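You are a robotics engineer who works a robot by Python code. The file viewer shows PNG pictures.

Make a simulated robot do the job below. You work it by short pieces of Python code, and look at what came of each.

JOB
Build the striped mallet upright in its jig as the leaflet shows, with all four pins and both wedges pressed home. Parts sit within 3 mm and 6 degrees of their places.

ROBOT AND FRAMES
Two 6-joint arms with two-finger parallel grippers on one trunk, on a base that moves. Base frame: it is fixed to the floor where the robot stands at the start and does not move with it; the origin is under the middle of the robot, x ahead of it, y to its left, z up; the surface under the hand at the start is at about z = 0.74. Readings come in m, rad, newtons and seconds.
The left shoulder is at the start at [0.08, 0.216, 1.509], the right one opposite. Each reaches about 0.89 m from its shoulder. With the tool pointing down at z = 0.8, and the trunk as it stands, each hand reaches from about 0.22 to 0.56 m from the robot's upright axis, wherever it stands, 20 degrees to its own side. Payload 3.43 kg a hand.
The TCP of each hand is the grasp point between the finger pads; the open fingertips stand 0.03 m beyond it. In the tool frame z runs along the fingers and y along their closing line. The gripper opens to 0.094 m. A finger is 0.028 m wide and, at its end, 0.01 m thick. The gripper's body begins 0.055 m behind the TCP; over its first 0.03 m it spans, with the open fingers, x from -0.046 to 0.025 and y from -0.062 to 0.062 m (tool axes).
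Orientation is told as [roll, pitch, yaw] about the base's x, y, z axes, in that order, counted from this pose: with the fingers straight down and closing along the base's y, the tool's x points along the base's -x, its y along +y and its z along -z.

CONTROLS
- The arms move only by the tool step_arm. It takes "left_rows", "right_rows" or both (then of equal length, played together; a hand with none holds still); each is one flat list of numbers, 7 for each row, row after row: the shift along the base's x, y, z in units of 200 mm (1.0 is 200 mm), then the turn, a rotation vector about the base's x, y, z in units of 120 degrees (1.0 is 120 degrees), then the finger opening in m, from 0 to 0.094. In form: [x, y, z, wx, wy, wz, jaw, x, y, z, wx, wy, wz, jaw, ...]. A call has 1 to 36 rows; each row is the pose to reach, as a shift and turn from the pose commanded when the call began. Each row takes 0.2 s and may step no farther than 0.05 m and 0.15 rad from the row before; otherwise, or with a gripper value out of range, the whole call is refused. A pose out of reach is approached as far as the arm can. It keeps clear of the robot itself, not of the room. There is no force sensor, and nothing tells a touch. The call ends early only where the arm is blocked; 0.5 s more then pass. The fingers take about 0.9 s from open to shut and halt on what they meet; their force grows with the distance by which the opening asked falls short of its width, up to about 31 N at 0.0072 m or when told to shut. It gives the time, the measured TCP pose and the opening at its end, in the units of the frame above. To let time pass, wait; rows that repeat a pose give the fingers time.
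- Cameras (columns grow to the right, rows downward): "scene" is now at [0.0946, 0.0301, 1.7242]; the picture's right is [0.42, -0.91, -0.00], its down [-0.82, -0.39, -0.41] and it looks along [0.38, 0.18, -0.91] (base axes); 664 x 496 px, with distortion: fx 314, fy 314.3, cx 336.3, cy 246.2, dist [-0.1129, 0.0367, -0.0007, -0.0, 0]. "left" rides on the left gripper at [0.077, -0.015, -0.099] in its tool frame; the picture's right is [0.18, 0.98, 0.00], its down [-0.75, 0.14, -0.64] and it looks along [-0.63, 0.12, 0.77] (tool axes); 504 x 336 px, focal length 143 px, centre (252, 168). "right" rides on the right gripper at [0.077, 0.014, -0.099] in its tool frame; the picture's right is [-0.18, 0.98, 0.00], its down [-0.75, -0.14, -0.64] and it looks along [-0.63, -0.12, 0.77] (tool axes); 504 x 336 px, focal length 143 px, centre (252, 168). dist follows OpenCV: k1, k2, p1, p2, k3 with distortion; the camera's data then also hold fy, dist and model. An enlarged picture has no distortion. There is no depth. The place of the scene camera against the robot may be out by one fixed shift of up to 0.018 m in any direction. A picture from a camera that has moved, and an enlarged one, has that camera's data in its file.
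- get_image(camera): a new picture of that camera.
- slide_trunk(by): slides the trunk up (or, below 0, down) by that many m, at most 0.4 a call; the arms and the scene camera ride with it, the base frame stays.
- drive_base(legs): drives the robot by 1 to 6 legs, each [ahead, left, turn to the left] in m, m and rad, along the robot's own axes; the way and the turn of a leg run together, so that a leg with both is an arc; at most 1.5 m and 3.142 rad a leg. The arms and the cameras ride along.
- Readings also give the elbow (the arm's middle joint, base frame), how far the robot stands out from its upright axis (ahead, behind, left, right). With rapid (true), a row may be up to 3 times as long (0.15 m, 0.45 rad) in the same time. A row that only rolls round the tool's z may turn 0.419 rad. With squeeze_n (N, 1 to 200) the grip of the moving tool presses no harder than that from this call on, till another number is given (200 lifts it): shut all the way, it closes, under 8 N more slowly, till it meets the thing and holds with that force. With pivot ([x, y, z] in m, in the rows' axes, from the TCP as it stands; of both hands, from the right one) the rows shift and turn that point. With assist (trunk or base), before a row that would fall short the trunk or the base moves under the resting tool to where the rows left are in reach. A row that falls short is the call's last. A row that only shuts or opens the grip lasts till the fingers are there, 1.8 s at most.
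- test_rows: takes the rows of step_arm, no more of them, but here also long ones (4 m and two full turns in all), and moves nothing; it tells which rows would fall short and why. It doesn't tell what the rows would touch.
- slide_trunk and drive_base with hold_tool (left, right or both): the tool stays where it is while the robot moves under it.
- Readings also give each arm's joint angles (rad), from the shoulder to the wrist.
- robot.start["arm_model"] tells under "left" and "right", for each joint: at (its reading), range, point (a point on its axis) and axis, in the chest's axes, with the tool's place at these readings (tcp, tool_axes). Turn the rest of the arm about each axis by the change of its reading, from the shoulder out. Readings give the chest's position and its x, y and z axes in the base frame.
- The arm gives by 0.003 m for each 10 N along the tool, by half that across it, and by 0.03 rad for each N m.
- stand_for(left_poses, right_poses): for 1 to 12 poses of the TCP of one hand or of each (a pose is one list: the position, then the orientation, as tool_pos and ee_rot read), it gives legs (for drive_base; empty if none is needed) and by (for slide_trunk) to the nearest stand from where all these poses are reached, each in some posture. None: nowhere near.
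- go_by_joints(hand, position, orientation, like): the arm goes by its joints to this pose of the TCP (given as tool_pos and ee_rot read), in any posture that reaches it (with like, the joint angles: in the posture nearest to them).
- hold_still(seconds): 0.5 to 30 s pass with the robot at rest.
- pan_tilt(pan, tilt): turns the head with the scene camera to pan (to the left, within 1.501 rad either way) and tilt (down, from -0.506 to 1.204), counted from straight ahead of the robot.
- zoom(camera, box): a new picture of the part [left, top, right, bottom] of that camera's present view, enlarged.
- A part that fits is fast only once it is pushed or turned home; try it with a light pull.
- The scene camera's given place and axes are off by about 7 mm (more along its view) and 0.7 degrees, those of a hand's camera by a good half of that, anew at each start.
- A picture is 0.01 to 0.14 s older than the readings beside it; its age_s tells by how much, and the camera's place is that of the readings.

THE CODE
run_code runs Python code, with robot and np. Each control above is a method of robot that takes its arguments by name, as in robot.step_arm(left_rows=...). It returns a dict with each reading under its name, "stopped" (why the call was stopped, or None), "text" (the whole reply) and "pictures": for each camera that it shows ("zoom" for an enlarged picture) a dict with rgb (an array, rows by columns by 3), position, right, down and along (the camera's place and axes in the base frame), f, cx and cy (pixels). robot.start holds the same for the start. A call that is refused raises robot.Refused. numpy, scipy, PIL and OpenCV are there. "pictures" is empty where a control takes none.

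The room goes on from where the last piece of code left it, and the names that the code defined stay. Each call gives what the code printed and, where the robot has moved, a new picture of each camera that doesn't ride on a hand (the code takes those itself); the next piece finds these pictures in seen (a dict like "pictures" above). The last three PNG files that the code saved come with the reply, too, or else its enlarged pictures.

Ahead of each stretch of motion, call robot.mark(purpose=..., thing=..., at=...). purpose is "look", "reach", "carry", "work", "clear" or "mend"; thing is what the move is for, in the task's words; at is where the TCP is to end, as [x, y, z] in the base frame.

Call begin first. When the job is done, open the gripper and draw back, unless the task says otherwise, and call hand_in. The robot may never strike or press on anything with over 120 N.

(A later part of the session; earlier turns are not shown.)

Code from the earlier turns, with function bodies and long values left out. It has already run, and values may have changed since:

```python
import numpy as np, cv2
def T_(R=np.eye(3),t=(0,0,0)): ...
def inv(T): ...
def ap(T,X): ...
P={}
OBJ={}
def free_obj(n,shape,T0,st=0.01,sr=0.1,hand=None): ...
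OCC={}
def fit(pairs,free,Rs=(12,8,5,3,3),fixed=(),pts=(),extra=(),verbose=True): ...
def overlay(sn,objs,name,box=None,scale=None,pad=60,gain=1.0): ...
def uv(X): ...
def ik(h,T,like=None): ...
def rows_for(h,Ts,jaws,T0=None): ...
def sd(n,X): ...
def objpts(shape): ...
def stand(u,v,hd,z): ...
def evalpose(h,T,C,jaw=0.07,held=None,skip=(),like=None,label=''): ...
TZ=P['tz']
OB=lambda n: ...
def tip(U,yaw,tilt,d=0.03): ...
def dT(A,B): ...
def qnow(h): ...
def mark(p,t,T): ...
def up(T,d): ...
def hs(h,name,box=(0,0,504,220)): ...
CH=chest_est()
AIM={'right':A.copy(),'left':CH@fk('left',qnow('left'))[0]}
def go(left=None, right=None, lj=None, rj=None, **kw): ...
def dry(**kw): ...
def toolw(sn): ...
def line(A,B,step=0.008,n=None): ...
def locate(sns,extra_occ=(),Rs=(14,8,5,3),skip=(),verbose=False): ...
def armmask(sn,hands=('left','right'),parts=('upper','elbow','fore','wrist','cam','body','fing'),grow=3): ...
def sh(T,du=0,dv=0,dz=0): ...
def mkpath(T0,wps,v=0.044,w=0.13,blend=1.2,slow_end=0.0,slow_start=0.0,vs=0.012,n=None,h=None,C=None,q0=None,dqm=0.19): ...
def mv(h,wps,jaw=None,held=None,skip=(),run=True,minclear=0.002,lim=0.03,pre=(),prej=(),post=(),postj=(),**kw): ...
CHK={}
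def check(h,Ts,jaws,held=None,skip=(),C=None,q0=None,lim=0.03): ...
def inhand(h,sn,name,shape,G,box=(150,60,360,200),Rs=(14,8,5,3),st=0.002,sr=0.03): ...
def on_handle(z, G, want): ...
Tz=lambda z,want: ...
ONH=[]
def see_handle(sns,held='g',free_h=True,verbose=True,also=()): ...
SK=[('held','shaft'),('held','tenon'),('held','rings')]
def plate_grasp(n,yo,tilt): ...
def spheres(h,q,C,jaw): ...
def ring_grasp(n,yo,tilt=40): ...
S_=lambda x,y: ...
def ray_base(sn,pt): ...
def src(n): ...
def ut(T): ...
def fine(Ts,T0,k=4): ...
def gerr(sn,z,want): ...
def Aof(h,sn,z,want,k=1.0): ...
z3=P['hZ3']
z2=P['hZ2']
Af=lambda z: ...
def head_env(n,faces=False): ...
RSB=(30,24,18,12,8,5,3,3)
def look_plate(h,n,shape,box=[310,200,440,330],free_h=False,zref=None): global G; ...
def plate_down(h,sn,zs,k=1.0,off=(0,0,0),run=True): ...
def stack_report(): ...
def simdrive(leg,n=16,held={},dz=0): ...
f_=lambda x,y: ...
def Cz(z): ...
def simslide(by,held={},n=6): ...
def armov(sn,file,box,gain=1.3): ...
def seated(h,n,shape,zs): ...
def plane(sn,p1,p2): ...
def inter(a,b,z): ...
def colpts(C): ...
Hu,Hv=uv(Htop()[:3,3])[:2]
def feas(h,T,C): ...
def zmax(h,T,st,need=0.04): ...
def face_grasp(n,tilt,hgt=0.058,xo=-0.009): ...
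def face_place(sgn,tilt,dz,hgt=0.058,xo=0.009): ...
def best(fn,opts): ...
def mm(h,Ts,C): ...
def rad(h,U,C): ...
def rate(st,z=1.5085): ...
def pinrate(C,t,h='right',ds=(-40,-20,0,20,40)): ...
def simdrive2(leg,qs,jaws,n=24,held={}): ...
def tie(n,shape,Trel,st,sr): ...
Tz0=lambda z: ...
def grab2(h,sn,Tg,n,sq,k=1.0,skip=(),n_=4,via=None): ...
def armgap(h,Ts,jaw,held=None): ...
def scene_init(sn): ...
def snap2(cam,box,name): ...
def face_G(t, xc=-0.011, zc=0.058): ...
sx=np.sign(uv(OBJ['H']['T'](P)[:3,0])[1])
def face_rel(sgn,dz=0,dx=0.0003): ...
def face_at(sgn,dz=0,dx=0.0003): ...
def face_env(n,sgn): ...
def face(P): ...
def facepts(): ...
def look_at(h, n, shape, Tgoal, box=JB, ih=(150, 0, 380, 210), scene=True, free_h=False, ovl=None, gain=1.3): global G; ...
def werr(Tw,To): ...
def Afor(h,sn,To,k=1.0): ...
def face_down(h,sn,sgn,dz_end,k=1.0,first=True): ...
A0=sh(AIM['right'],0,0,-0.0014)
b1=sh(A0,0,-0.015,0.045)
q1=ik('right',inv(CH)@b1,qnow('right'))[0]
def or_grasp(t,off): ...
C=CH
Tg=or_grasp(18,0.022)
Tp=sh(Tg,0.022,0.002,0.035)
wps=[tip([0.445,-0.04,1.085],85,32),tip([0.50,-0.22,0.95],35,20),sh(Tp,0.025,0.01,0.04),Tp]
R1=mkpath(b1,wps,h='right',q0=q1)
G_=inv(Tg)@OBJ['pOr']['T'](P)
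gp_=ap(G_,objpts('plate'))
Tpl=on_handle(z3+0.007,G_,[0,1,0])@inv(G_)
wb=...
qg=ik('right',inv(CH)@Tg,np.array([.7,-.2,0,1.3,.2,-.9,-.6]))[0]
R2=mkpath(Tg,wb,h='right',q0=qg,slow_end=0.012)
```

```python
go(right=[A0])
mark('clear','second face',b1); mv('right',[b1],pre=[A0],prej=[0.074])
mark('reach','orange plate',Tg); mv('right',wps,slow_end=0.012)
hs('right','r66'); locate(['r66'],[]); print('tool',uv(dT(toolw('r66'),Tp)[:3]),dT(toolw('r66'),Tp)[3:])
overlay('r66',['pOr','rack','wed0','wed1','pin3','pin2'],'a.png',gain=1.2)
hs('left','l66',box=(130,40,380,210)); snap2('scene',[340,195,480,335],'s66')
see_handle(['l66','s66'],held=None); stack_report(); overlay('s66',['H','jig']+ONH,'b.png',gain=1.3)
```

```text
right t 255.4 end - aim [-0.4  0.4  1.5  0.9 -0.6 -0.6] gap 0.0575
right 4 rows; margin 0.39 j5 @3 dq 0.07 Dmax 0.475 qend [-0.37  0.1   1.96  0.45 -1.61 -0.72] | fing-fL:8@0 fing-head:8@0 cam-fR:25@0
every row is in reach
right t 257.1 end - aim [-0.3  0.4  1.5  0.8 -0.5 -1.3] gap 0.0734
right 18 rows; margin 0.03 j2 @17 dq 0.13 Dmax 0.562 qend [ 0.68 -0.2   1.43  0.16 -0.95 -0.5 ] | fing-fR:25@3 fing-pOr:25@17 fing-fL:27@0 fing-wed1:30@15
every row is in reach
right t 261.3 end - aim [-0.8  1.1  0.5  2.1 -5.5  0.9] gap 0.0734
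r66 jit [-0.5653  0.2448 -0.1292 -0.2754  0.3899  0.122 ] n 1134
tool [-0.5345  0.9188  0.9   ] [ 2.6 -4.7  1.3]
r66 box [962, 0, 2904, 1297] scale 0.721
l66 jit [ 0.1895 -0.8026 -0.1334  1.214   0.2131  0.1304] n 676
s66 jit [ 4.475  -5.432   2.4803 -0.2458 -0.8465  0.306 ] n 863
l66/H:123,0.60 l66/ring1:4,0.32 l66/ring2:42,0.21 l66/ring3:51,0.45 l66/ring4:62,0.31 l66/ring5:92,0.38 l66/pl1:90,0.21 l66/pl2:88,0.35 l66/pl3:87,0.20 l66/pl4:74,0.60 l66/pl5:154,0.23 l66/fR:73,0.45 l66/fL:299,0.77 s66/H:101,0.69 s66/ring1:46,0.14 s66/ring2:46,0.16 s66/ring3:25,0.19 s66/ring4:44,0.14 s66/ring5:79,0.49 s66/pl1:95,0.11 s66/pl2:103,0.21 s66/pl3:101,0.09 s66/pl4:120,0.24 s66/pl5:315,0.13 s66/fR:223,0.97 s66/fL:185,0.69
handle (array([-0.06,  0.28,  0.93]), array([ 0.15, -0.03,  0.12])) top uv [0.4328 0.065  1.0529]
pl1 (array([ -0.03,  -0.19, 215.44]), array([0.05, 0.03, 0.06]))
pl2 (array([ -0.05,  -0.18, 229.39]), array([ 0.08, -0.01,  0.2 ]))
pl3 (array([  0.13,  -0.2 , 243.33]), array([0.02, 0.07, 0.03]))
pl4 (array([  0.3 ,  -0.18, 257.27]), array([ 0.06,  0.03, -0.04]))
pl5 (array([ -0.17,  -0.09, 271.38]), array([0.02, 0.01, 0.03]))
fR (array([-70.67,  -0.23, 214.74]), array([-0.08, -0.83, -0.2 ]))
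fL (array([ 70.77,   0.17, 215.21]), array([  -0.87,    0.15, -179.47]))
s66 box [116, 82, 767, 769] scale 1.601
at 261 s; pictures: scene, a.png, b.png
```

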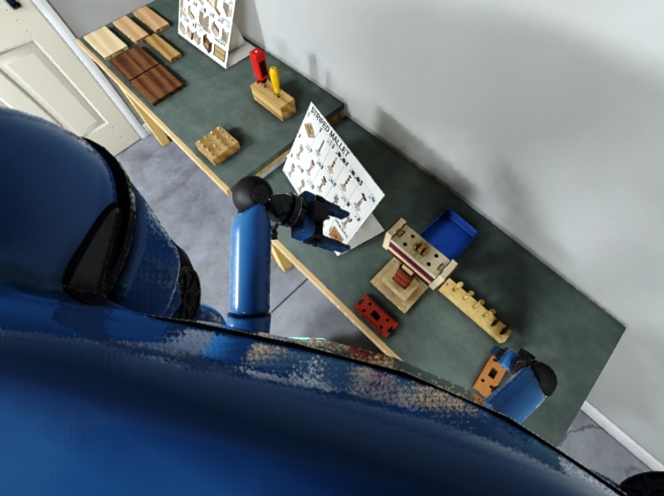

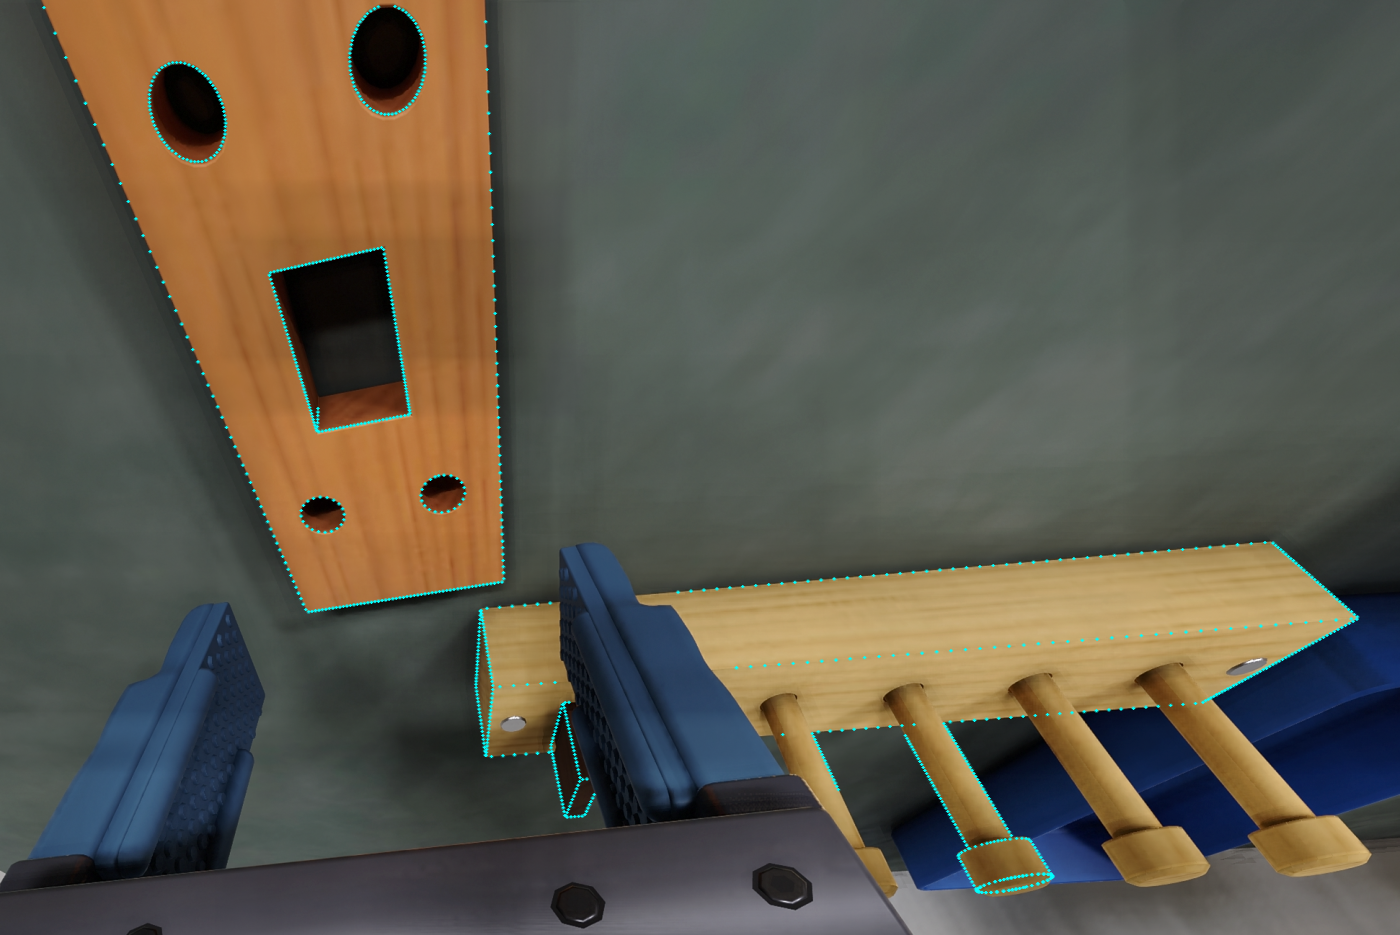

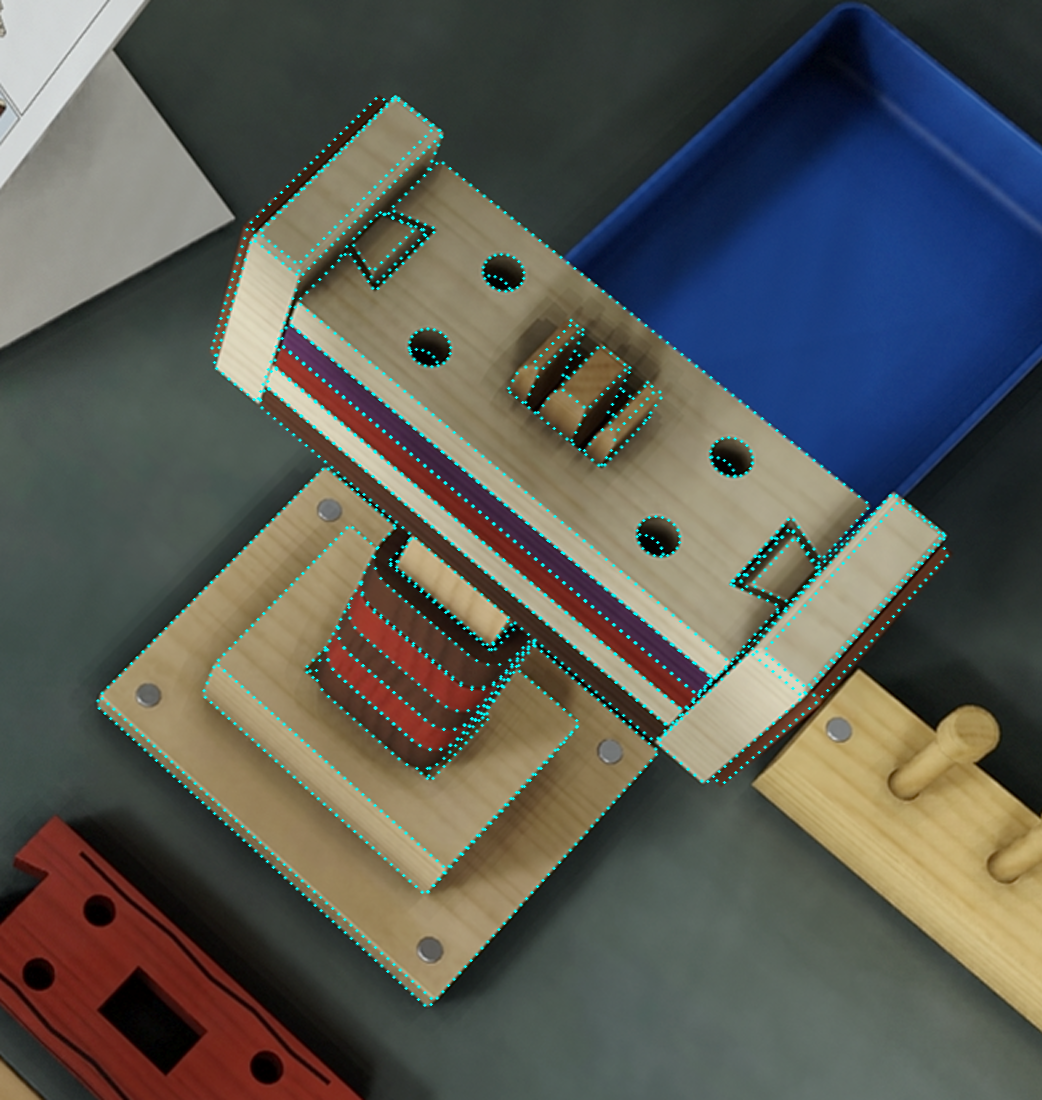

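```python
G=grab2('right','r66',Tg,'pOr',30,k=0.8,via=[sh(Tg,0.008,0,0.016)])
G=inhand('right','r67','g','plate',G,box=(110,0,400,210),Rs=RSB,st=0.004)
overlay('r67',['g'],'a.png',gain=1.2)
gp=ap(G,objpts('plate')); want=[0,1,0]; Ta=Tz(z3+0.007,want); A=AIM['right']
wb=[sh(A,0.012,0,0.035),sh(A,0.045,0.0,0.10),tip([0.52,-0.18,1.0],45,22),tip([0.495,-0.035,1.092],72,25),sh(Ta,0.012,-0.02,0.014),Ta]
Ts,js=mv('right',wb,held=gp,skip=[('held','table')],run=False,slow_end=0.012,lim=0.06)
ok=check('right',fine(Ts,A),[0.057]*200,gp,[('held','table')],lim=0.06); g_=armgap('right',Ts,0.057,gp)
print([round(float(min(sd(n,ap(T,gp)).min() for n in('head','tenon','fR','fL'))*1000)) for T in Ts])
```

```text
right 3 rows; margin 0.02 j2 @0 dq 0.06 Dmax 0.586 qend [ 0.72 -0.2   1.3   0.18 -0.84 -0.57] | fing-table:3@2
every row is in reach
right t 263.3 end - aim [0.9 1.2 0.8 0.9 3.  2.2] gap 0.0571
r67/g:411,0.33
in hand (array([-0.68, -0.05,  0.  ]), array([-0.11, -0.43, -0.02]))
r67 box [206, 0, 1100, 1105] scale 0.995
right 17 rows; margin 0.01 j2 @1 dq 0.13 Dmax 0.576 qend [-0.41  0.16  1.96  0.24 -1.9  -0.71] | held-tenon:6@16 held-fL:8@16 held-fR:9@16 held-rack:13@1 fing-table:15@0 fing-tenon:20@16 held-head:22@16
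every row is in reach
right 68 rows; margin 0.01 j2 @7 dq 0.03 Dmax 0.584 qend [-0.41  0.16  1.96  0.24 -1.9  -0.71] | fing-table:6@0 held-tenon:6@67 held-fL:8@67 held-fR:9@67 held-rack:13@7 held-wed1:20@10 fing-tenon:20@62
gap to the other arm 0.111
[332, 317, 297, 267, 232, 198, 168, 141, 110, 74, 41, 26, 28, 24, 19, 12, 6]
at 263 s; pictures: scene, a.png
```

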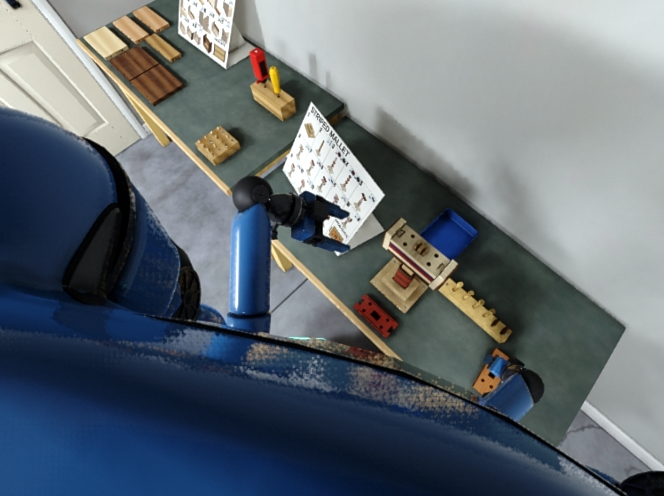

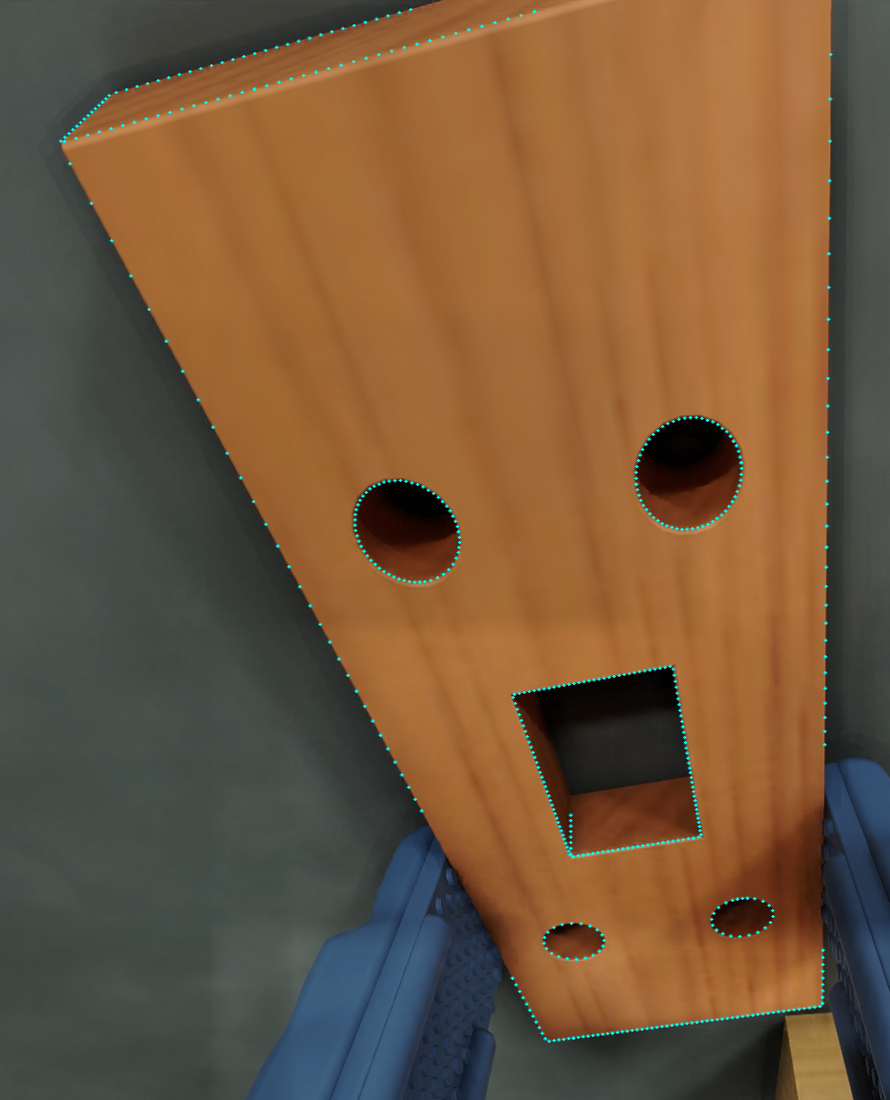

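```python
Ta=Tz(z3+0.010,want)
wb=[sh(A,0.012,0,0.035),sh(A,0.045,0.0,0.10),tip([0.52,-0.18,1.0],45,22),tip([0.495,-0.035,1.095],72,25),sh(Ta,0.012,-0.02,0.013),Ta]
mark('carry','orange plate',Tz(z2+0.07,want))
mv('right',wb,held=gp,skip=[('held','table')],slow_end=0.012,lim=0.03)
look_at('right',68,'plate',lambda:on_handle(z3,G,want),box=[340,195,480,335])
def left_view(n,shape,Tgoal,also=()):
    l='l%d'%n; hs('left',l,box=(130,40,380,210)); armmask(l,hands=('right',),parts=('body','fing','cam','wrist'),grow=1)
    free_obj('gw',shape,toolw('r%d'%n)@G,0.001,0.005); see_handle([l],held='gw',free_h=False,verbose=False)
    OCC[l]=['H']+ONH; fit([(l,'gw')]+[(s_,'gw') for s_ in also],lambda k:k.startswith('gw.'),Rs=(8,5,3)); print('left',werr(OBJ['gw']['T'](P),Tgoal()))
    overlay(l,['gw','H']+ONH[5:],'c.png',gain=1.3)
left_view(68,'plate',lambda:on_handle(z3,G,want),['s68'])
```

```text
right 17 rows; margin 0.01 j2 @1 dq 0.13 Dmax 0.576 qend [-0.41  0.16  1.97  0.24 -1.91 -0.71] | held-tenon:9@16 held-fL:11@16 held-fR:12@16 held-rack:13@1 fing-table:15@0 fing-tenon:22@16 held-wed1:25@2
every row is in reach
right t 267.1 end - aim [-0.4  0.3 -1.  -1.   3.1  3.2] gap 0.0571
r68/g:406,0.31
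in hand (array([ 0.02, -0.  , -0.01]), array([ 0.07,  0.05, -0.02]))
r68 jit [-0.2797  0.0509 -0.2939  0.2479 -0.1631 -0.2283] n 175
s68 jit [ 4.4858 -5.5194  2.1847 -0.2242 -0.9379  0.3835] n 599
r68/H:43,0.65 r68/pl5:16,0.59 r68/fR:5,0.52 s68/H:28,0.90 s68/ring1:46,0.15 s68/ring2:46,0.17 s68/ring3:25,0.19 s68/ring4:44,0.15 s68/ring5:79,0.42 s68/pl1:95,0.12 s68/pl2:100,0.25 s68/pl3:99,0.09 s68/pl4:102,0.20 s68/pl5:118,0.29 s68/fR:116,0.77 s68/fL:117,0.46
hand cam (array([0.33, 0.45, 8.64]), array([-0.16,  0.35,  0.16])) tool-aim [ 0.38  0.5  -1.4 ]
s68/gw:147,0.16
scene (array([ 0.56, -0.13,  8.87]), array([-0.08,  0.45,  0.15]))
s68 box [116, 78, 711, 769] scale 1.592
r68 box [866, 0, 1760, 1105] scale 0.995
l68 jit [ 0.3052 -0.6743 -0.1684  1.3859  0.3969 -0.0538] n 440
handle (array([-0.06,  0.28,  0.93]), array([ 0.15, -0.03,  0.12])) top uv [0.4328 0.065  1.0529]
l68/gw:178,0.18 s68/gw:147,0.20
left (array([ 0.39, -0.2 ,  9.21]), array([-0.08,  0.35,  0.17]))
l68 box [378, 142, 948, 752] scale 1.803
at 267 s; pictures: scene, b.png, a.png, c.png
```

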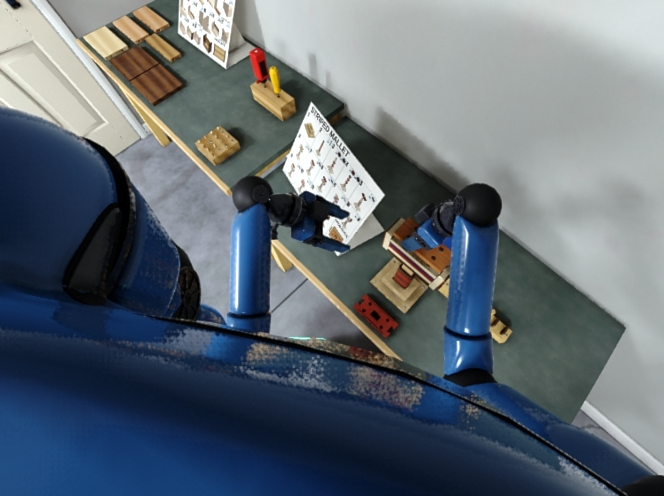

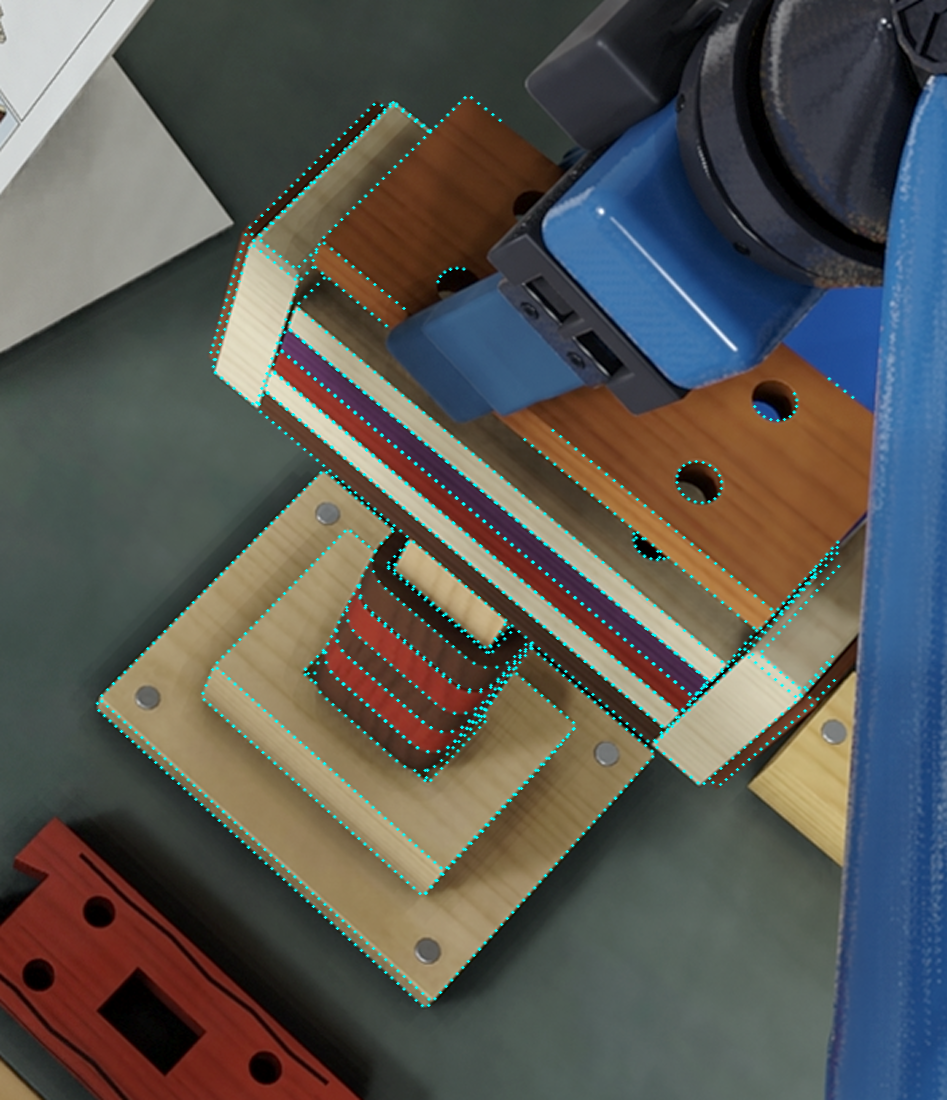

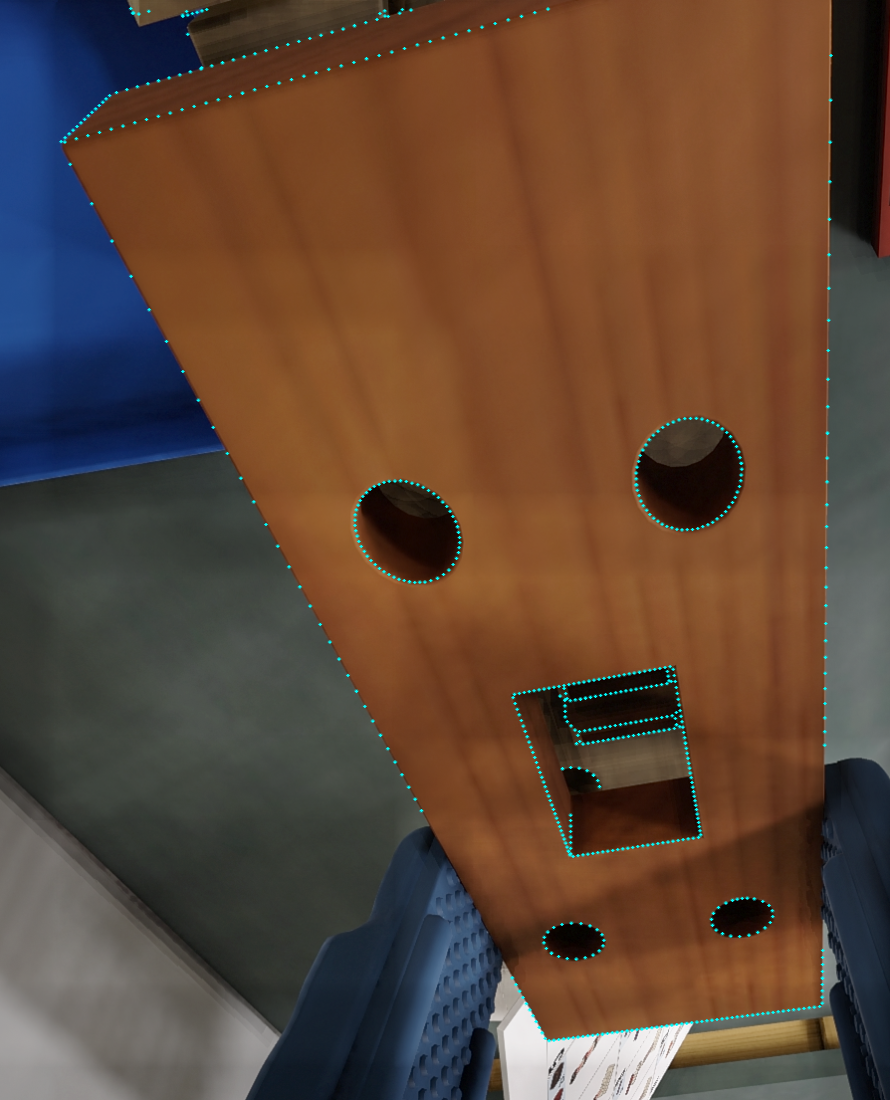

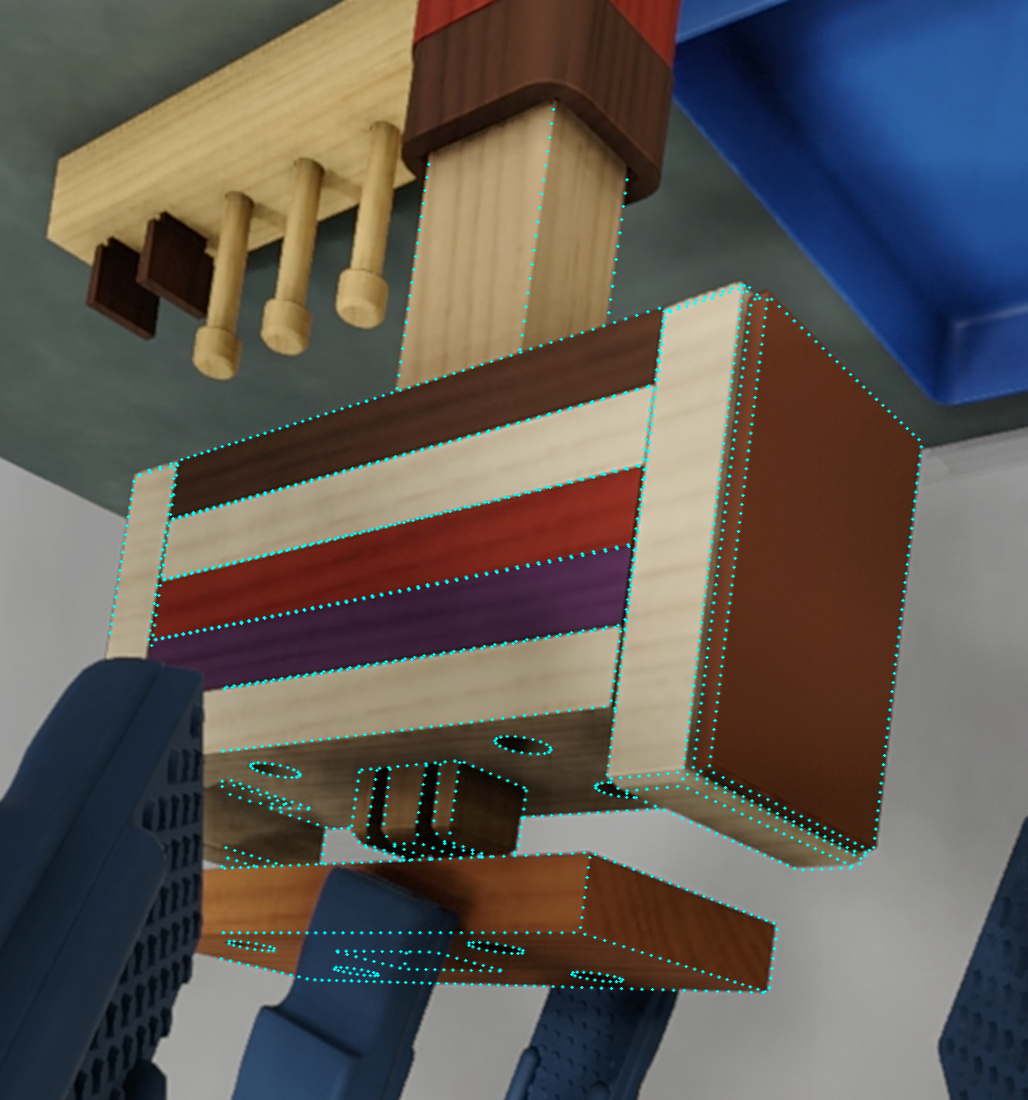

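```python
Af=lambda z:sh(Aof('right','r68',z,want,1.0),0,0.0004,0)
Ts=line(AIM['right'],Af(z3+0.003),n=2)+line(Af(z3+0.003),sh(Af(z2+0.0703),0,0,-0.0014),0.005)
assert check('right',Ts,[0.057]*20,gp,SK+[('held','head'),('held','fR'),('held','fL')]) and dry(right=Ts) and CHK['min']>0.001
go(right=Ts)
tie('pl6','plate',Tz0(z2+0.0002+0.070),[0.0003,0.0003,0.001],[0.003,0.003,0.008])
hs('left','l69',box=(130,40,380,210)); snap2('scene',[340,195,480,335],'s69')
see_handle(['l69','s69'],held=None); stack_report()
overlay('l69',['H']+ONH[5:],'a.png',gain=1.3); overlay('s69',['H']+ONH[5:],'b.png',gain=1.3)
```

```text
right 7 rows; margin 0.11 j5 @0 dq 0.01 Dmax 0.451 qend [-0.41  0.13  1.93  0.23 -1.83 -0.72] | fing-head:2@6 fing-tenon:18@6 fing-fL:28@6
every row is in reach
right t 268.7 end - aim [-0.   1.1  1.1 -1.6 -3.1  5.4] gap 0.0571
l69 jit [ 0.2859 -0.6511 -0.1204  1.3653  0.3427  0.0314] n 437
s69 jit [ 4.4158 -5.5664  2.0396 -0.2866 -0.7373  0.6988] n 566
l69/H:65,0.60 l69/ring1:4,0.12 l69/ring2:41,0.19 l69/ring3:51,0.45 l69/ring4:63,0.29 l69/ring5:93,0.35 l69/pl1:89,0.20 l69/pl2:88,0.35 l69/pl3:87,0.16 l69/pl4:75,0.60 l69/pl5:65,0.19 l69/fR:49,0.34 l69/fL:303,0.61 l69/pl6:181,0.37 s69/H:29,0.86 s69/ring1:46,0.16 s69/ring2:46,0.14 s69/ring3:25,0.19 s69/ring4:44,0.14 s69/ring5:79,0.56 s69/pl1:95,0.12 s69/pl2:100,0.22 s69/pl3:99,0.11 s69/pl4:87,0.22 s69/pl5:86,0.09 s69/fR:86,0.75 s69/fL:150,0.49 s69/pl6:142,0.22
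handle (array([-0.19,  0.47,  0.89]), array([0.25, 0.03, 0.08])) top uv [0.4332 0.0652 1.0528]
pl1 (array([ -0.1 ,  -0.1 , 215.46]), array([0.05, 0.01, 0.11]))
pl2 (array([ -0.2 ,  -0.1 , 229.39]), array([ 0.08, -0.02,  0.23]))
pl3 (array([  0.07,  -0.09, 243.34]), array([0.02, 0.05, 0.06]))
pl4 (array([  0.21,  -0.04, 257.28]), array([0.06, 0.01, 0.01]))
pl5 (array([ -0.13,   0.01, 271.34]), array([ 0.03, -0.03,  0.11]))
fR (array([-70.74,  -0.17, 214.57]), array([-0.  , -0.87, -0.19]))
fL (array([ 70.68,   0.23, 215.14]), array([  -1.03,   -0.03, -179.31]))
pl6 (array([  0.25,   0.17, 285.76]), array([-0.17,  0.02,  0.11]))
l69 box [379, 141, 949, 692] scale 1.996
s69 box [188, 81, 684, 637] scale 1.978
at 269 s; pictures: scene, a.png, b.png
```

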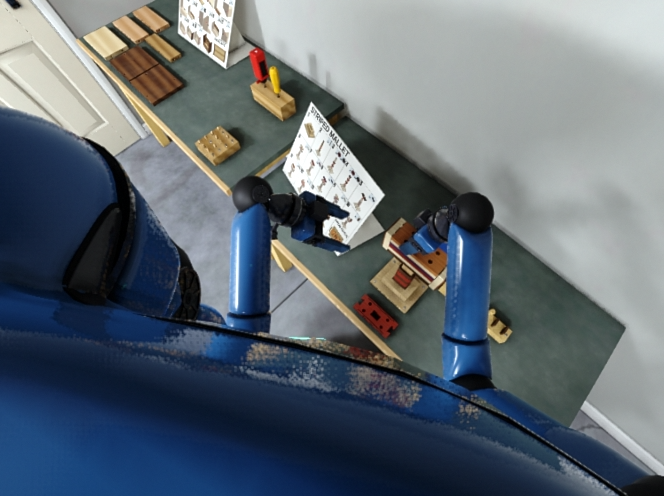

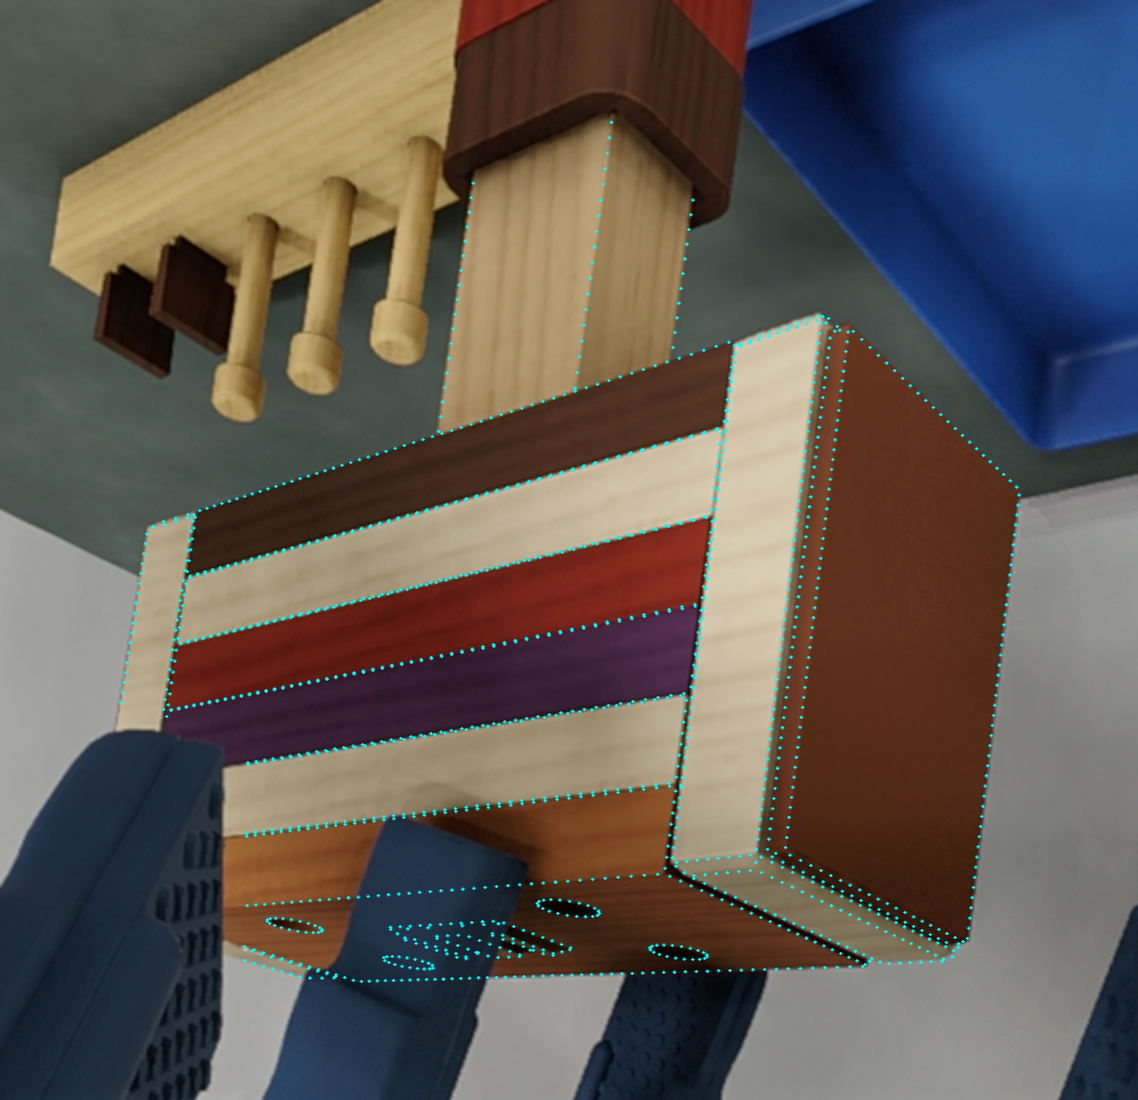

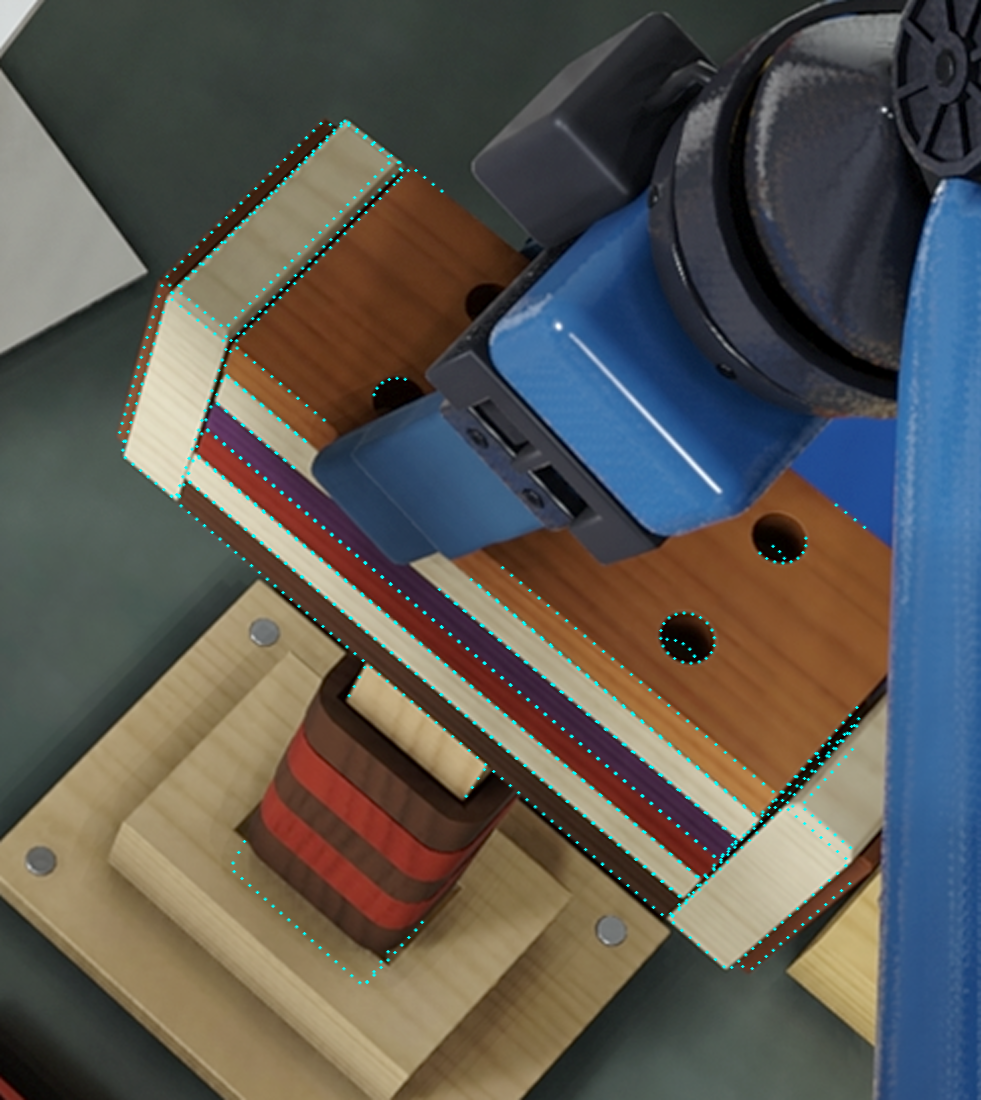

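```python
s=open('vis.py').read()+open('vis2.py').read()
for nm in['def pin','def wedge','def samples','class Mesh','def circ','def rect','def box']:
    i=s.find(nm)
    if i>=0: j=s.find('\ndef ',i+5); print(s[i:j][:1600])
for n in['pin0','pin1','pin2','pin3','wed0','wed1']: print(n,uv(OBJ[n]['T'](P)[:3,3]),uv(OBJ[n]['T'](P)[:3,0]).round(3),OBJ[n]['keys'])
head_env(6); ZP=ap(OBJ['H']['T'](P),[0,0,z2+0.0842])[2]
def hole_rel(su,sv): return T_(np.eye(3),[sv*sx*0.037,-su*sx*0.015,z2+0.0842])
def hole(su,sv): return OBJ['H']['T'](P)@hole_rel(su,sv)
def pin_tool(U,yaw,t,back=0.002,hc=0.0015):
    # U: the middle of the head's underside (table axes)
    a=np.radians(t); y=np.radians(yaw); f=0.014*np.cos(a)-back
    return tip([U[0]+f*np.cos(y),U[1]+f*np.sin(y),U[2]+hc+0.014*np.sin(a)],yaw,t)
for su,sv in[(-1,1),(1,1),(-1,-1),(1,-1)]:
    U=uv(hole(su,sv)[:3,3]); print((su,sv),U,[(y,round(float(feas('right',pin_tool(U+[0,0,0.089],y,30),CH)[0]),2)) for y in(0,15,30,45,60,75)])
for i in range(4):
    U=uv(OBJ['pin%d'%i]['T'](P)[:3,3]); print(i,[(y,round(float(mm('right',[pin_tool(U+[0,0,d],y,30) for d in(0,0.05)],CH)),2)) for y in(0,15,30,45,60)])
```

```text
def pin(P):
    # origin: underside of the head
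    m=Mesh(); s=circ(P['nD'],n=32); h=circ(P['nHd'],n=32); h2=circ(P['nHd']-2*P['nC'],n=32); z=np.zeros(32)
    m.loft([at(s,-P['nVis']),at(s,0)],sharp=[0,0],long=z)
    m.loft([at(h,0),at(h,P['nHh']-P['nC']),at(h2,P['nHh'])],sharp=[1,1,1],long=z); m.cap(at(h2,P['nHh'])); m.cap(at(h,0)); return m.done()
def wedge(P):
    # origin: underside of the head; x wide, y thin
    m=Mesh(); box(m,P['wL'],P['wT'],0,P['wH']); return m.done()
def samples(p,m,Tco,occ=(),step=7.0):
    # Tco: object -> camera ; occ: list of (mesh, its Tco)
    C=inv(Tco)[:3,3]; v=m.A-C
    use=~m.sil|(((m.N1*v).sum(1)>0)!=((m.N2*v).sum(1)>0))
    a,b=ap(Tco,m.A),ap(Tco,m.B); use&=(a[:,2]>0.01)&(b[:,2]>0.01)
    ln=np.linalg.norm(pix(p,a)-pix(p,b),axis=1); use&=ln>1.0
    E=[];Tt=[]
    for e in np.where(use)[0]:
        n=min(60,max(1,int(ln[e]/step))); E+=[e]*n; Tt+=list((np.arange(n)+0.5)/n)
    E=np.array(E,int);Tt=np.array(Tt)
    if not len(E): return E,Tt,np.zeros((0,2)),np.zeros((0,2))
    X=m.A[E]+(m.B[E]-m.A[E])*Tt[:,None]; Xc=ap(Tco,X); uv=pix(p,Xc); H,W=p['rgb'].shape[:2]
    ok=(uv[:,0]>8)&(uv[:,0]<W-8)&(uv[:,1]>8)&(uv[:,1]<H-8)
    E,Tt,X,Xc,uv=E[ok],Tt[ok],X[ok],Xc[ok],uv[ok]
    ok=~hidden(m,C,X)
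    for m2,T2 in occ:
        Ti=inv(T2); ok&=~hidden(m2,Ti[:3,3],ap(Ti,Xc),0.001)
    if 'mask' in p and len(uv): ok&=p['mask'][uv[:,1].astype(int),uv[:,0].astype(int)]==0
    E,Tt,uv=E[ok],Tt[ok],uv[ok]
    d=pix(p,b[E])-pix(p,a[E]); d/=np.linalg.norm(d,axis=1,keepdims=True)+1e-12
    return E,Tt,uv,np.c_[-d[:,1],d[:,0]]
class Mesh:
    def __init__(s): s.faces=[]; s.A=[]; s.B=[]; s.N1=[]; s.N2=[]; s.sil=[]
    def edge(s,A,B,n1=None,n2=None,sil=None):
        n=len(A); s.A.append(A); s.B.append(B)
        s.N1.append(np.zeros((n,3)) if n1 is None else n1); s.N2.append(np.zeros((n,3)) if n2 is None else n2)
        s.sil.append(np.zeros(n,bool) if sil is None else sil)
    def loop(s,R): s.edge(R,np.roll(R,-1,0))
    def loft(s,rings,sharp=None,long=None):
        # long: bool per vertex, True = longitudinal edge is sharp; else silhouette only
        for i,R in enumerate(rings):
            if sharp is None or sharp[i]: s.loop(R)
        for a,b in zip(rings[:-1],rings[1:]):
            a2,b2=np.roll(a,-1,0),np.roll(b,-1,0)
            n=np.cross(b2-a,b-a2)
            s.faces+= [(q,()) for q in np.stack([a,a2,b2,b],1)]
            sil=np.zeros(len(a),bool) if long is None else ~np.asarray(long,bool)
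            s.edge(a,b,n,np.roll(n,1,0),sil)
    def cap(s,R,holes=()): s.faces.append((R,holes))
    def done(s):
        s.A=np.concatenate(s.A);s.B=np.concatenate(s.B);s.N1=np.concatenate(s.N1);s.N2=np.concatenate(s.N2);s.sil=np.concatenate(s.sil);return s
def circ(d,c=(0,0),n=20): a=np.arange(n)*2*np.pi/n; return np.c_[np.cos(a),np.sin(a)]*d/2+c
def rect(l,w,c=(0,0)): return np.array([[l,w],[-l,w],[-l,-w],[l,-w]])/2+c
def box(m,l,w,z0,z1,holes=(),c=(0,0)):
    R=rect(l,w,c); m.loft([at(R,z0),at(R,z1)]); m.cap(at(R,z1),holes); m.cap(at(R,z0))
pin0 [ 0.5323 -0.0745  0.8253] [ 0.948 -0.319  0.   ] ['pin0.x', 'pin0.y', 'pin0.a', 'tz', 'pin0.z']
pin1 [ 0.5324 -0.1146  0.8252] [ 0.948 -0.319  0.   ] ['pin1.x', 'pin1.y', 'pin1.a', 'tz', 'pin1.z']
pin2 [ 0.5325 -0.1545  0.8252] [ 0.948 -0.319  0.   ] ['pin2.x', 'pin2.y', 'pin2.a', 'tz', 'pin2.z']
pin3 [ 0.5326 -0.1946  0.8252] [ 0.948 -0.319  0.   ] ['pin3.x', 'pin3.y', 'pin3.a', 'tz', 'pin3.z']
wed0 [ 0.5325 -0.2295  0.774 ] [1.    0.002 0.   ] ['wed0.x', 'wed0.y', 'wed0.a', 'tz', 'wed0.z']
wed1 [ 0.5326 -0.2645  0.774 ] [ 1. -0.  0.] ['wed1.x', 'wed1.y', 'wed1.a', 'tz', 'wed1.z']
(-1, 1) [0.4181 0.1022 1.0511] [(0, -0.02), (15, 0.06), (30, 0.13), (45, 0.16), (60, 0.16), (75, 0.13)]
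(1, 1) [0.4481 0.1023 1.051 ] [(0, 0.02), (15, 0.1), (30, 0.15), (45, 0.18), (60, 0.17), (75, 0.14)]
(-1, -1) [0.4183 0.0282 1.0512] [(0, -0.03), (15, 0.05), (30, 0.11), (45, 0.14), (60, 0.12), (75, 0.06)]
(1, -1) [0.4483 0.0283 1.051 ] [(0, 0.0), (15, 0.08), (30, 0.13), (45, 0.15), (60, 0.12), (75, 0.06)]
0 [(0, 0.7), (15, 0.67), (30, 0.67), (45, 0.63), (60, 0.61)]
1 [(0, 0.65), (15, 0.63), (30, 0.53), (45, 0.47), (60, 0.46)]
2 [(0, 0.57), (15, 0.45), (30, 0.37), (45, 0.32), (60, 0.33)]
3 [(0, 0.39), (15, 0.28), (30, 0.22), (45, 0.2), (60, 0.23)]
at 269 s; pictures: none, as the robot has not moved
```

```python
PU=[uv(OBJ['pin%d'%i]['T'](P)[:3,3]) for i in range(4)]
Tg=pin_tool(PU[0],28,30); Tp=up(Tg,0.03)
A=sh(AIM['right'],0,0,-0.0002); b1=sh(A,0,-0.012,0.035)
q1=ik('right',inv(CH)@b1,qnow('right'))[0]
wps=[tip([0.50,-0.03,1.075],65,27),tip([0.555,-0.085,0.97],38,30),sh(Tp,0.004,-0.002,0.03),Tp]
R1=mkpath(b1,wps,h='right',q0=q1,slow_end=0.012); js=list(np.linspace(0.074,0.028,8)[1:])+[0.028]*(len(R1)-7)
ok=check('right',fine([A,b1]+R1,A,2),[0.074]*8+[j for j in js for _ in(0,1)],lim=0.05) and CHK['min']>0.004
evalpose('right',Tg,CH,0.028,skip=['pin0'],label='grasp')
assert ok
mark('clear','orange plate',b1); mv('right',[b1],pre=[A],prej=[0.074])
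mark('reach','first pin',Tg); assert dry(right=R1); go(right=R1,rj=js)
hs('right','r70'); locate(['r70'],['H']+ONH); print('tool',uv(dT(toolw('r70'),Tp)[:3]),dT(toolw('r70'),Tp)[3:])
overlay('r70',['rack','pin0','pin1','pin2','pin3','wed0','wed1'],'a.png',gain=1.2)
hs('left','l70',box=(130,40,380,210)); snap2('scene',[340,195,480,335],'s70')
see_handle(['l70','s70'],held=None); stack_report(); overlay('s70',['H','jig']+ONH,'b.png',gain=1.3)
```

```text
right 28 rows; margin 0.06 j5 @3 dq 0.08 Dmax 0.535 qend [-0.04 -0.12  1.56  0.06 -0.92 -0.11] | fing-fR:6@13 fing-head:7@0 fing-pin0:22@27 fing-tenon:23@7 fing-pin1:25@27 fing-fL:29@0 body-fR:31@27
grasp q [-0.04 -0.09  1.44  0.06 -0.83 -0.12] D 0.560 margin 0.71(j2) fing-pin1:8 body-fR:31 fing-pin2:37
right 4 rows; margin 0.06 j5 @3 dq 0.06 Dmax 0.451 qend [-0.38  0.15  2.02  0.24 -1.94 -0.72] | fing-head:7@0 fing-tenon:26@0 fing-fL:29@0
every row is in reach
right t 270.4 end - aim [-1.3  1.1  1.7 -0.8 -4.2  4.9] gap 0.0739
every row is in reach
right t 273.1 end - aim [ 0.7  1.3  0.4 -2.9 -1.6  3.1] gap 0.0278
r70 jit [-0.0384 -0.2921 -0.2509 -0.8504 -0.4707  0.3436] n 1221
tool [1.266 0.312 0.2  ] [-2.1 -2.6  2.7]
r70 box [0, 0, 1745, 780] scale 0.802
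l70 jit [ 0.2905 -0.7517 -0.1298  1.3384  0.4135 -0.0041] n 443
s70 jit [ 4.5212 -5.5336  2.2477 -0.2349 -0.8577  0.4467] n 638
l70/H:88,0.67 l70/ring1:4,0.12 l70/ring2:41,0.18 l70/ring3:52,0.43 l70/ring4:63,0.27 l70/ring5:93,0.34 l70/pl1:89,0.21 l70/pl2:88,0.36 l70/pl3:87,0.21 l70/pl4:75,0.58 l70/pl5:65,0.27 l70/fR:49,0.42 l70/fL:301,0.55 l70/pl6:216,0.28 s70/H:87,0.70 s70/ring1:46,0.17 s70/ring2:46,0.15 s70/ring3:25,0.19 s70/ring4:44,0.13 s70/ring5:78,0.64 s70/pl1:95,0.10 s70/pl2:102,0.23 s70/pl3:103,0.11 s70/pl4:102,0.22 s70/pl5:128,0.18 s70/fR:195,0.98 s70/fL:150,0.51 s70/pl6:307,0.16
handle (array([-0.18,  0.34,  0.86]), array([0.19, 0.03, 0.1 ])) top uv [0.433  0.0652 1.0528]
pl1 (array([ -0.16,  -0.16, 215.47]), array([0.06, 0.  , 0.09]))
pl2 (array([ -0.29,  -0.16, 229.41]), array([ 0.08, -0.03,  0.2 ]))
pl3 (array([ -0.03,  -0.16, 243.37]), array([0.03, 0.05, 0.03]))
pl4 (array([  0.17,  -0.12, 257.31]), array([ 0.07,  0.01, -0.01]))
pl5 (array([  0.17,  -0.17, 271.31]), array([ 0.05,  0.02, -0.07]))
fR (array([-70.9 ,  -0.21, 214.49]), array([ 0.07, -0.87, -0.16]))
fL (array([ 70.62,   0.19, 215.21]), array([  -1.01,    0.07, -179.34]))
pl6 (array([  0.18,   0.02, 285.48]), array([-0.03,  0.04,  0.08]))
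s70 box [116, 81, 767, 769] scale 1.599
at 273 s; pictures: scene, a.png, b.png
```

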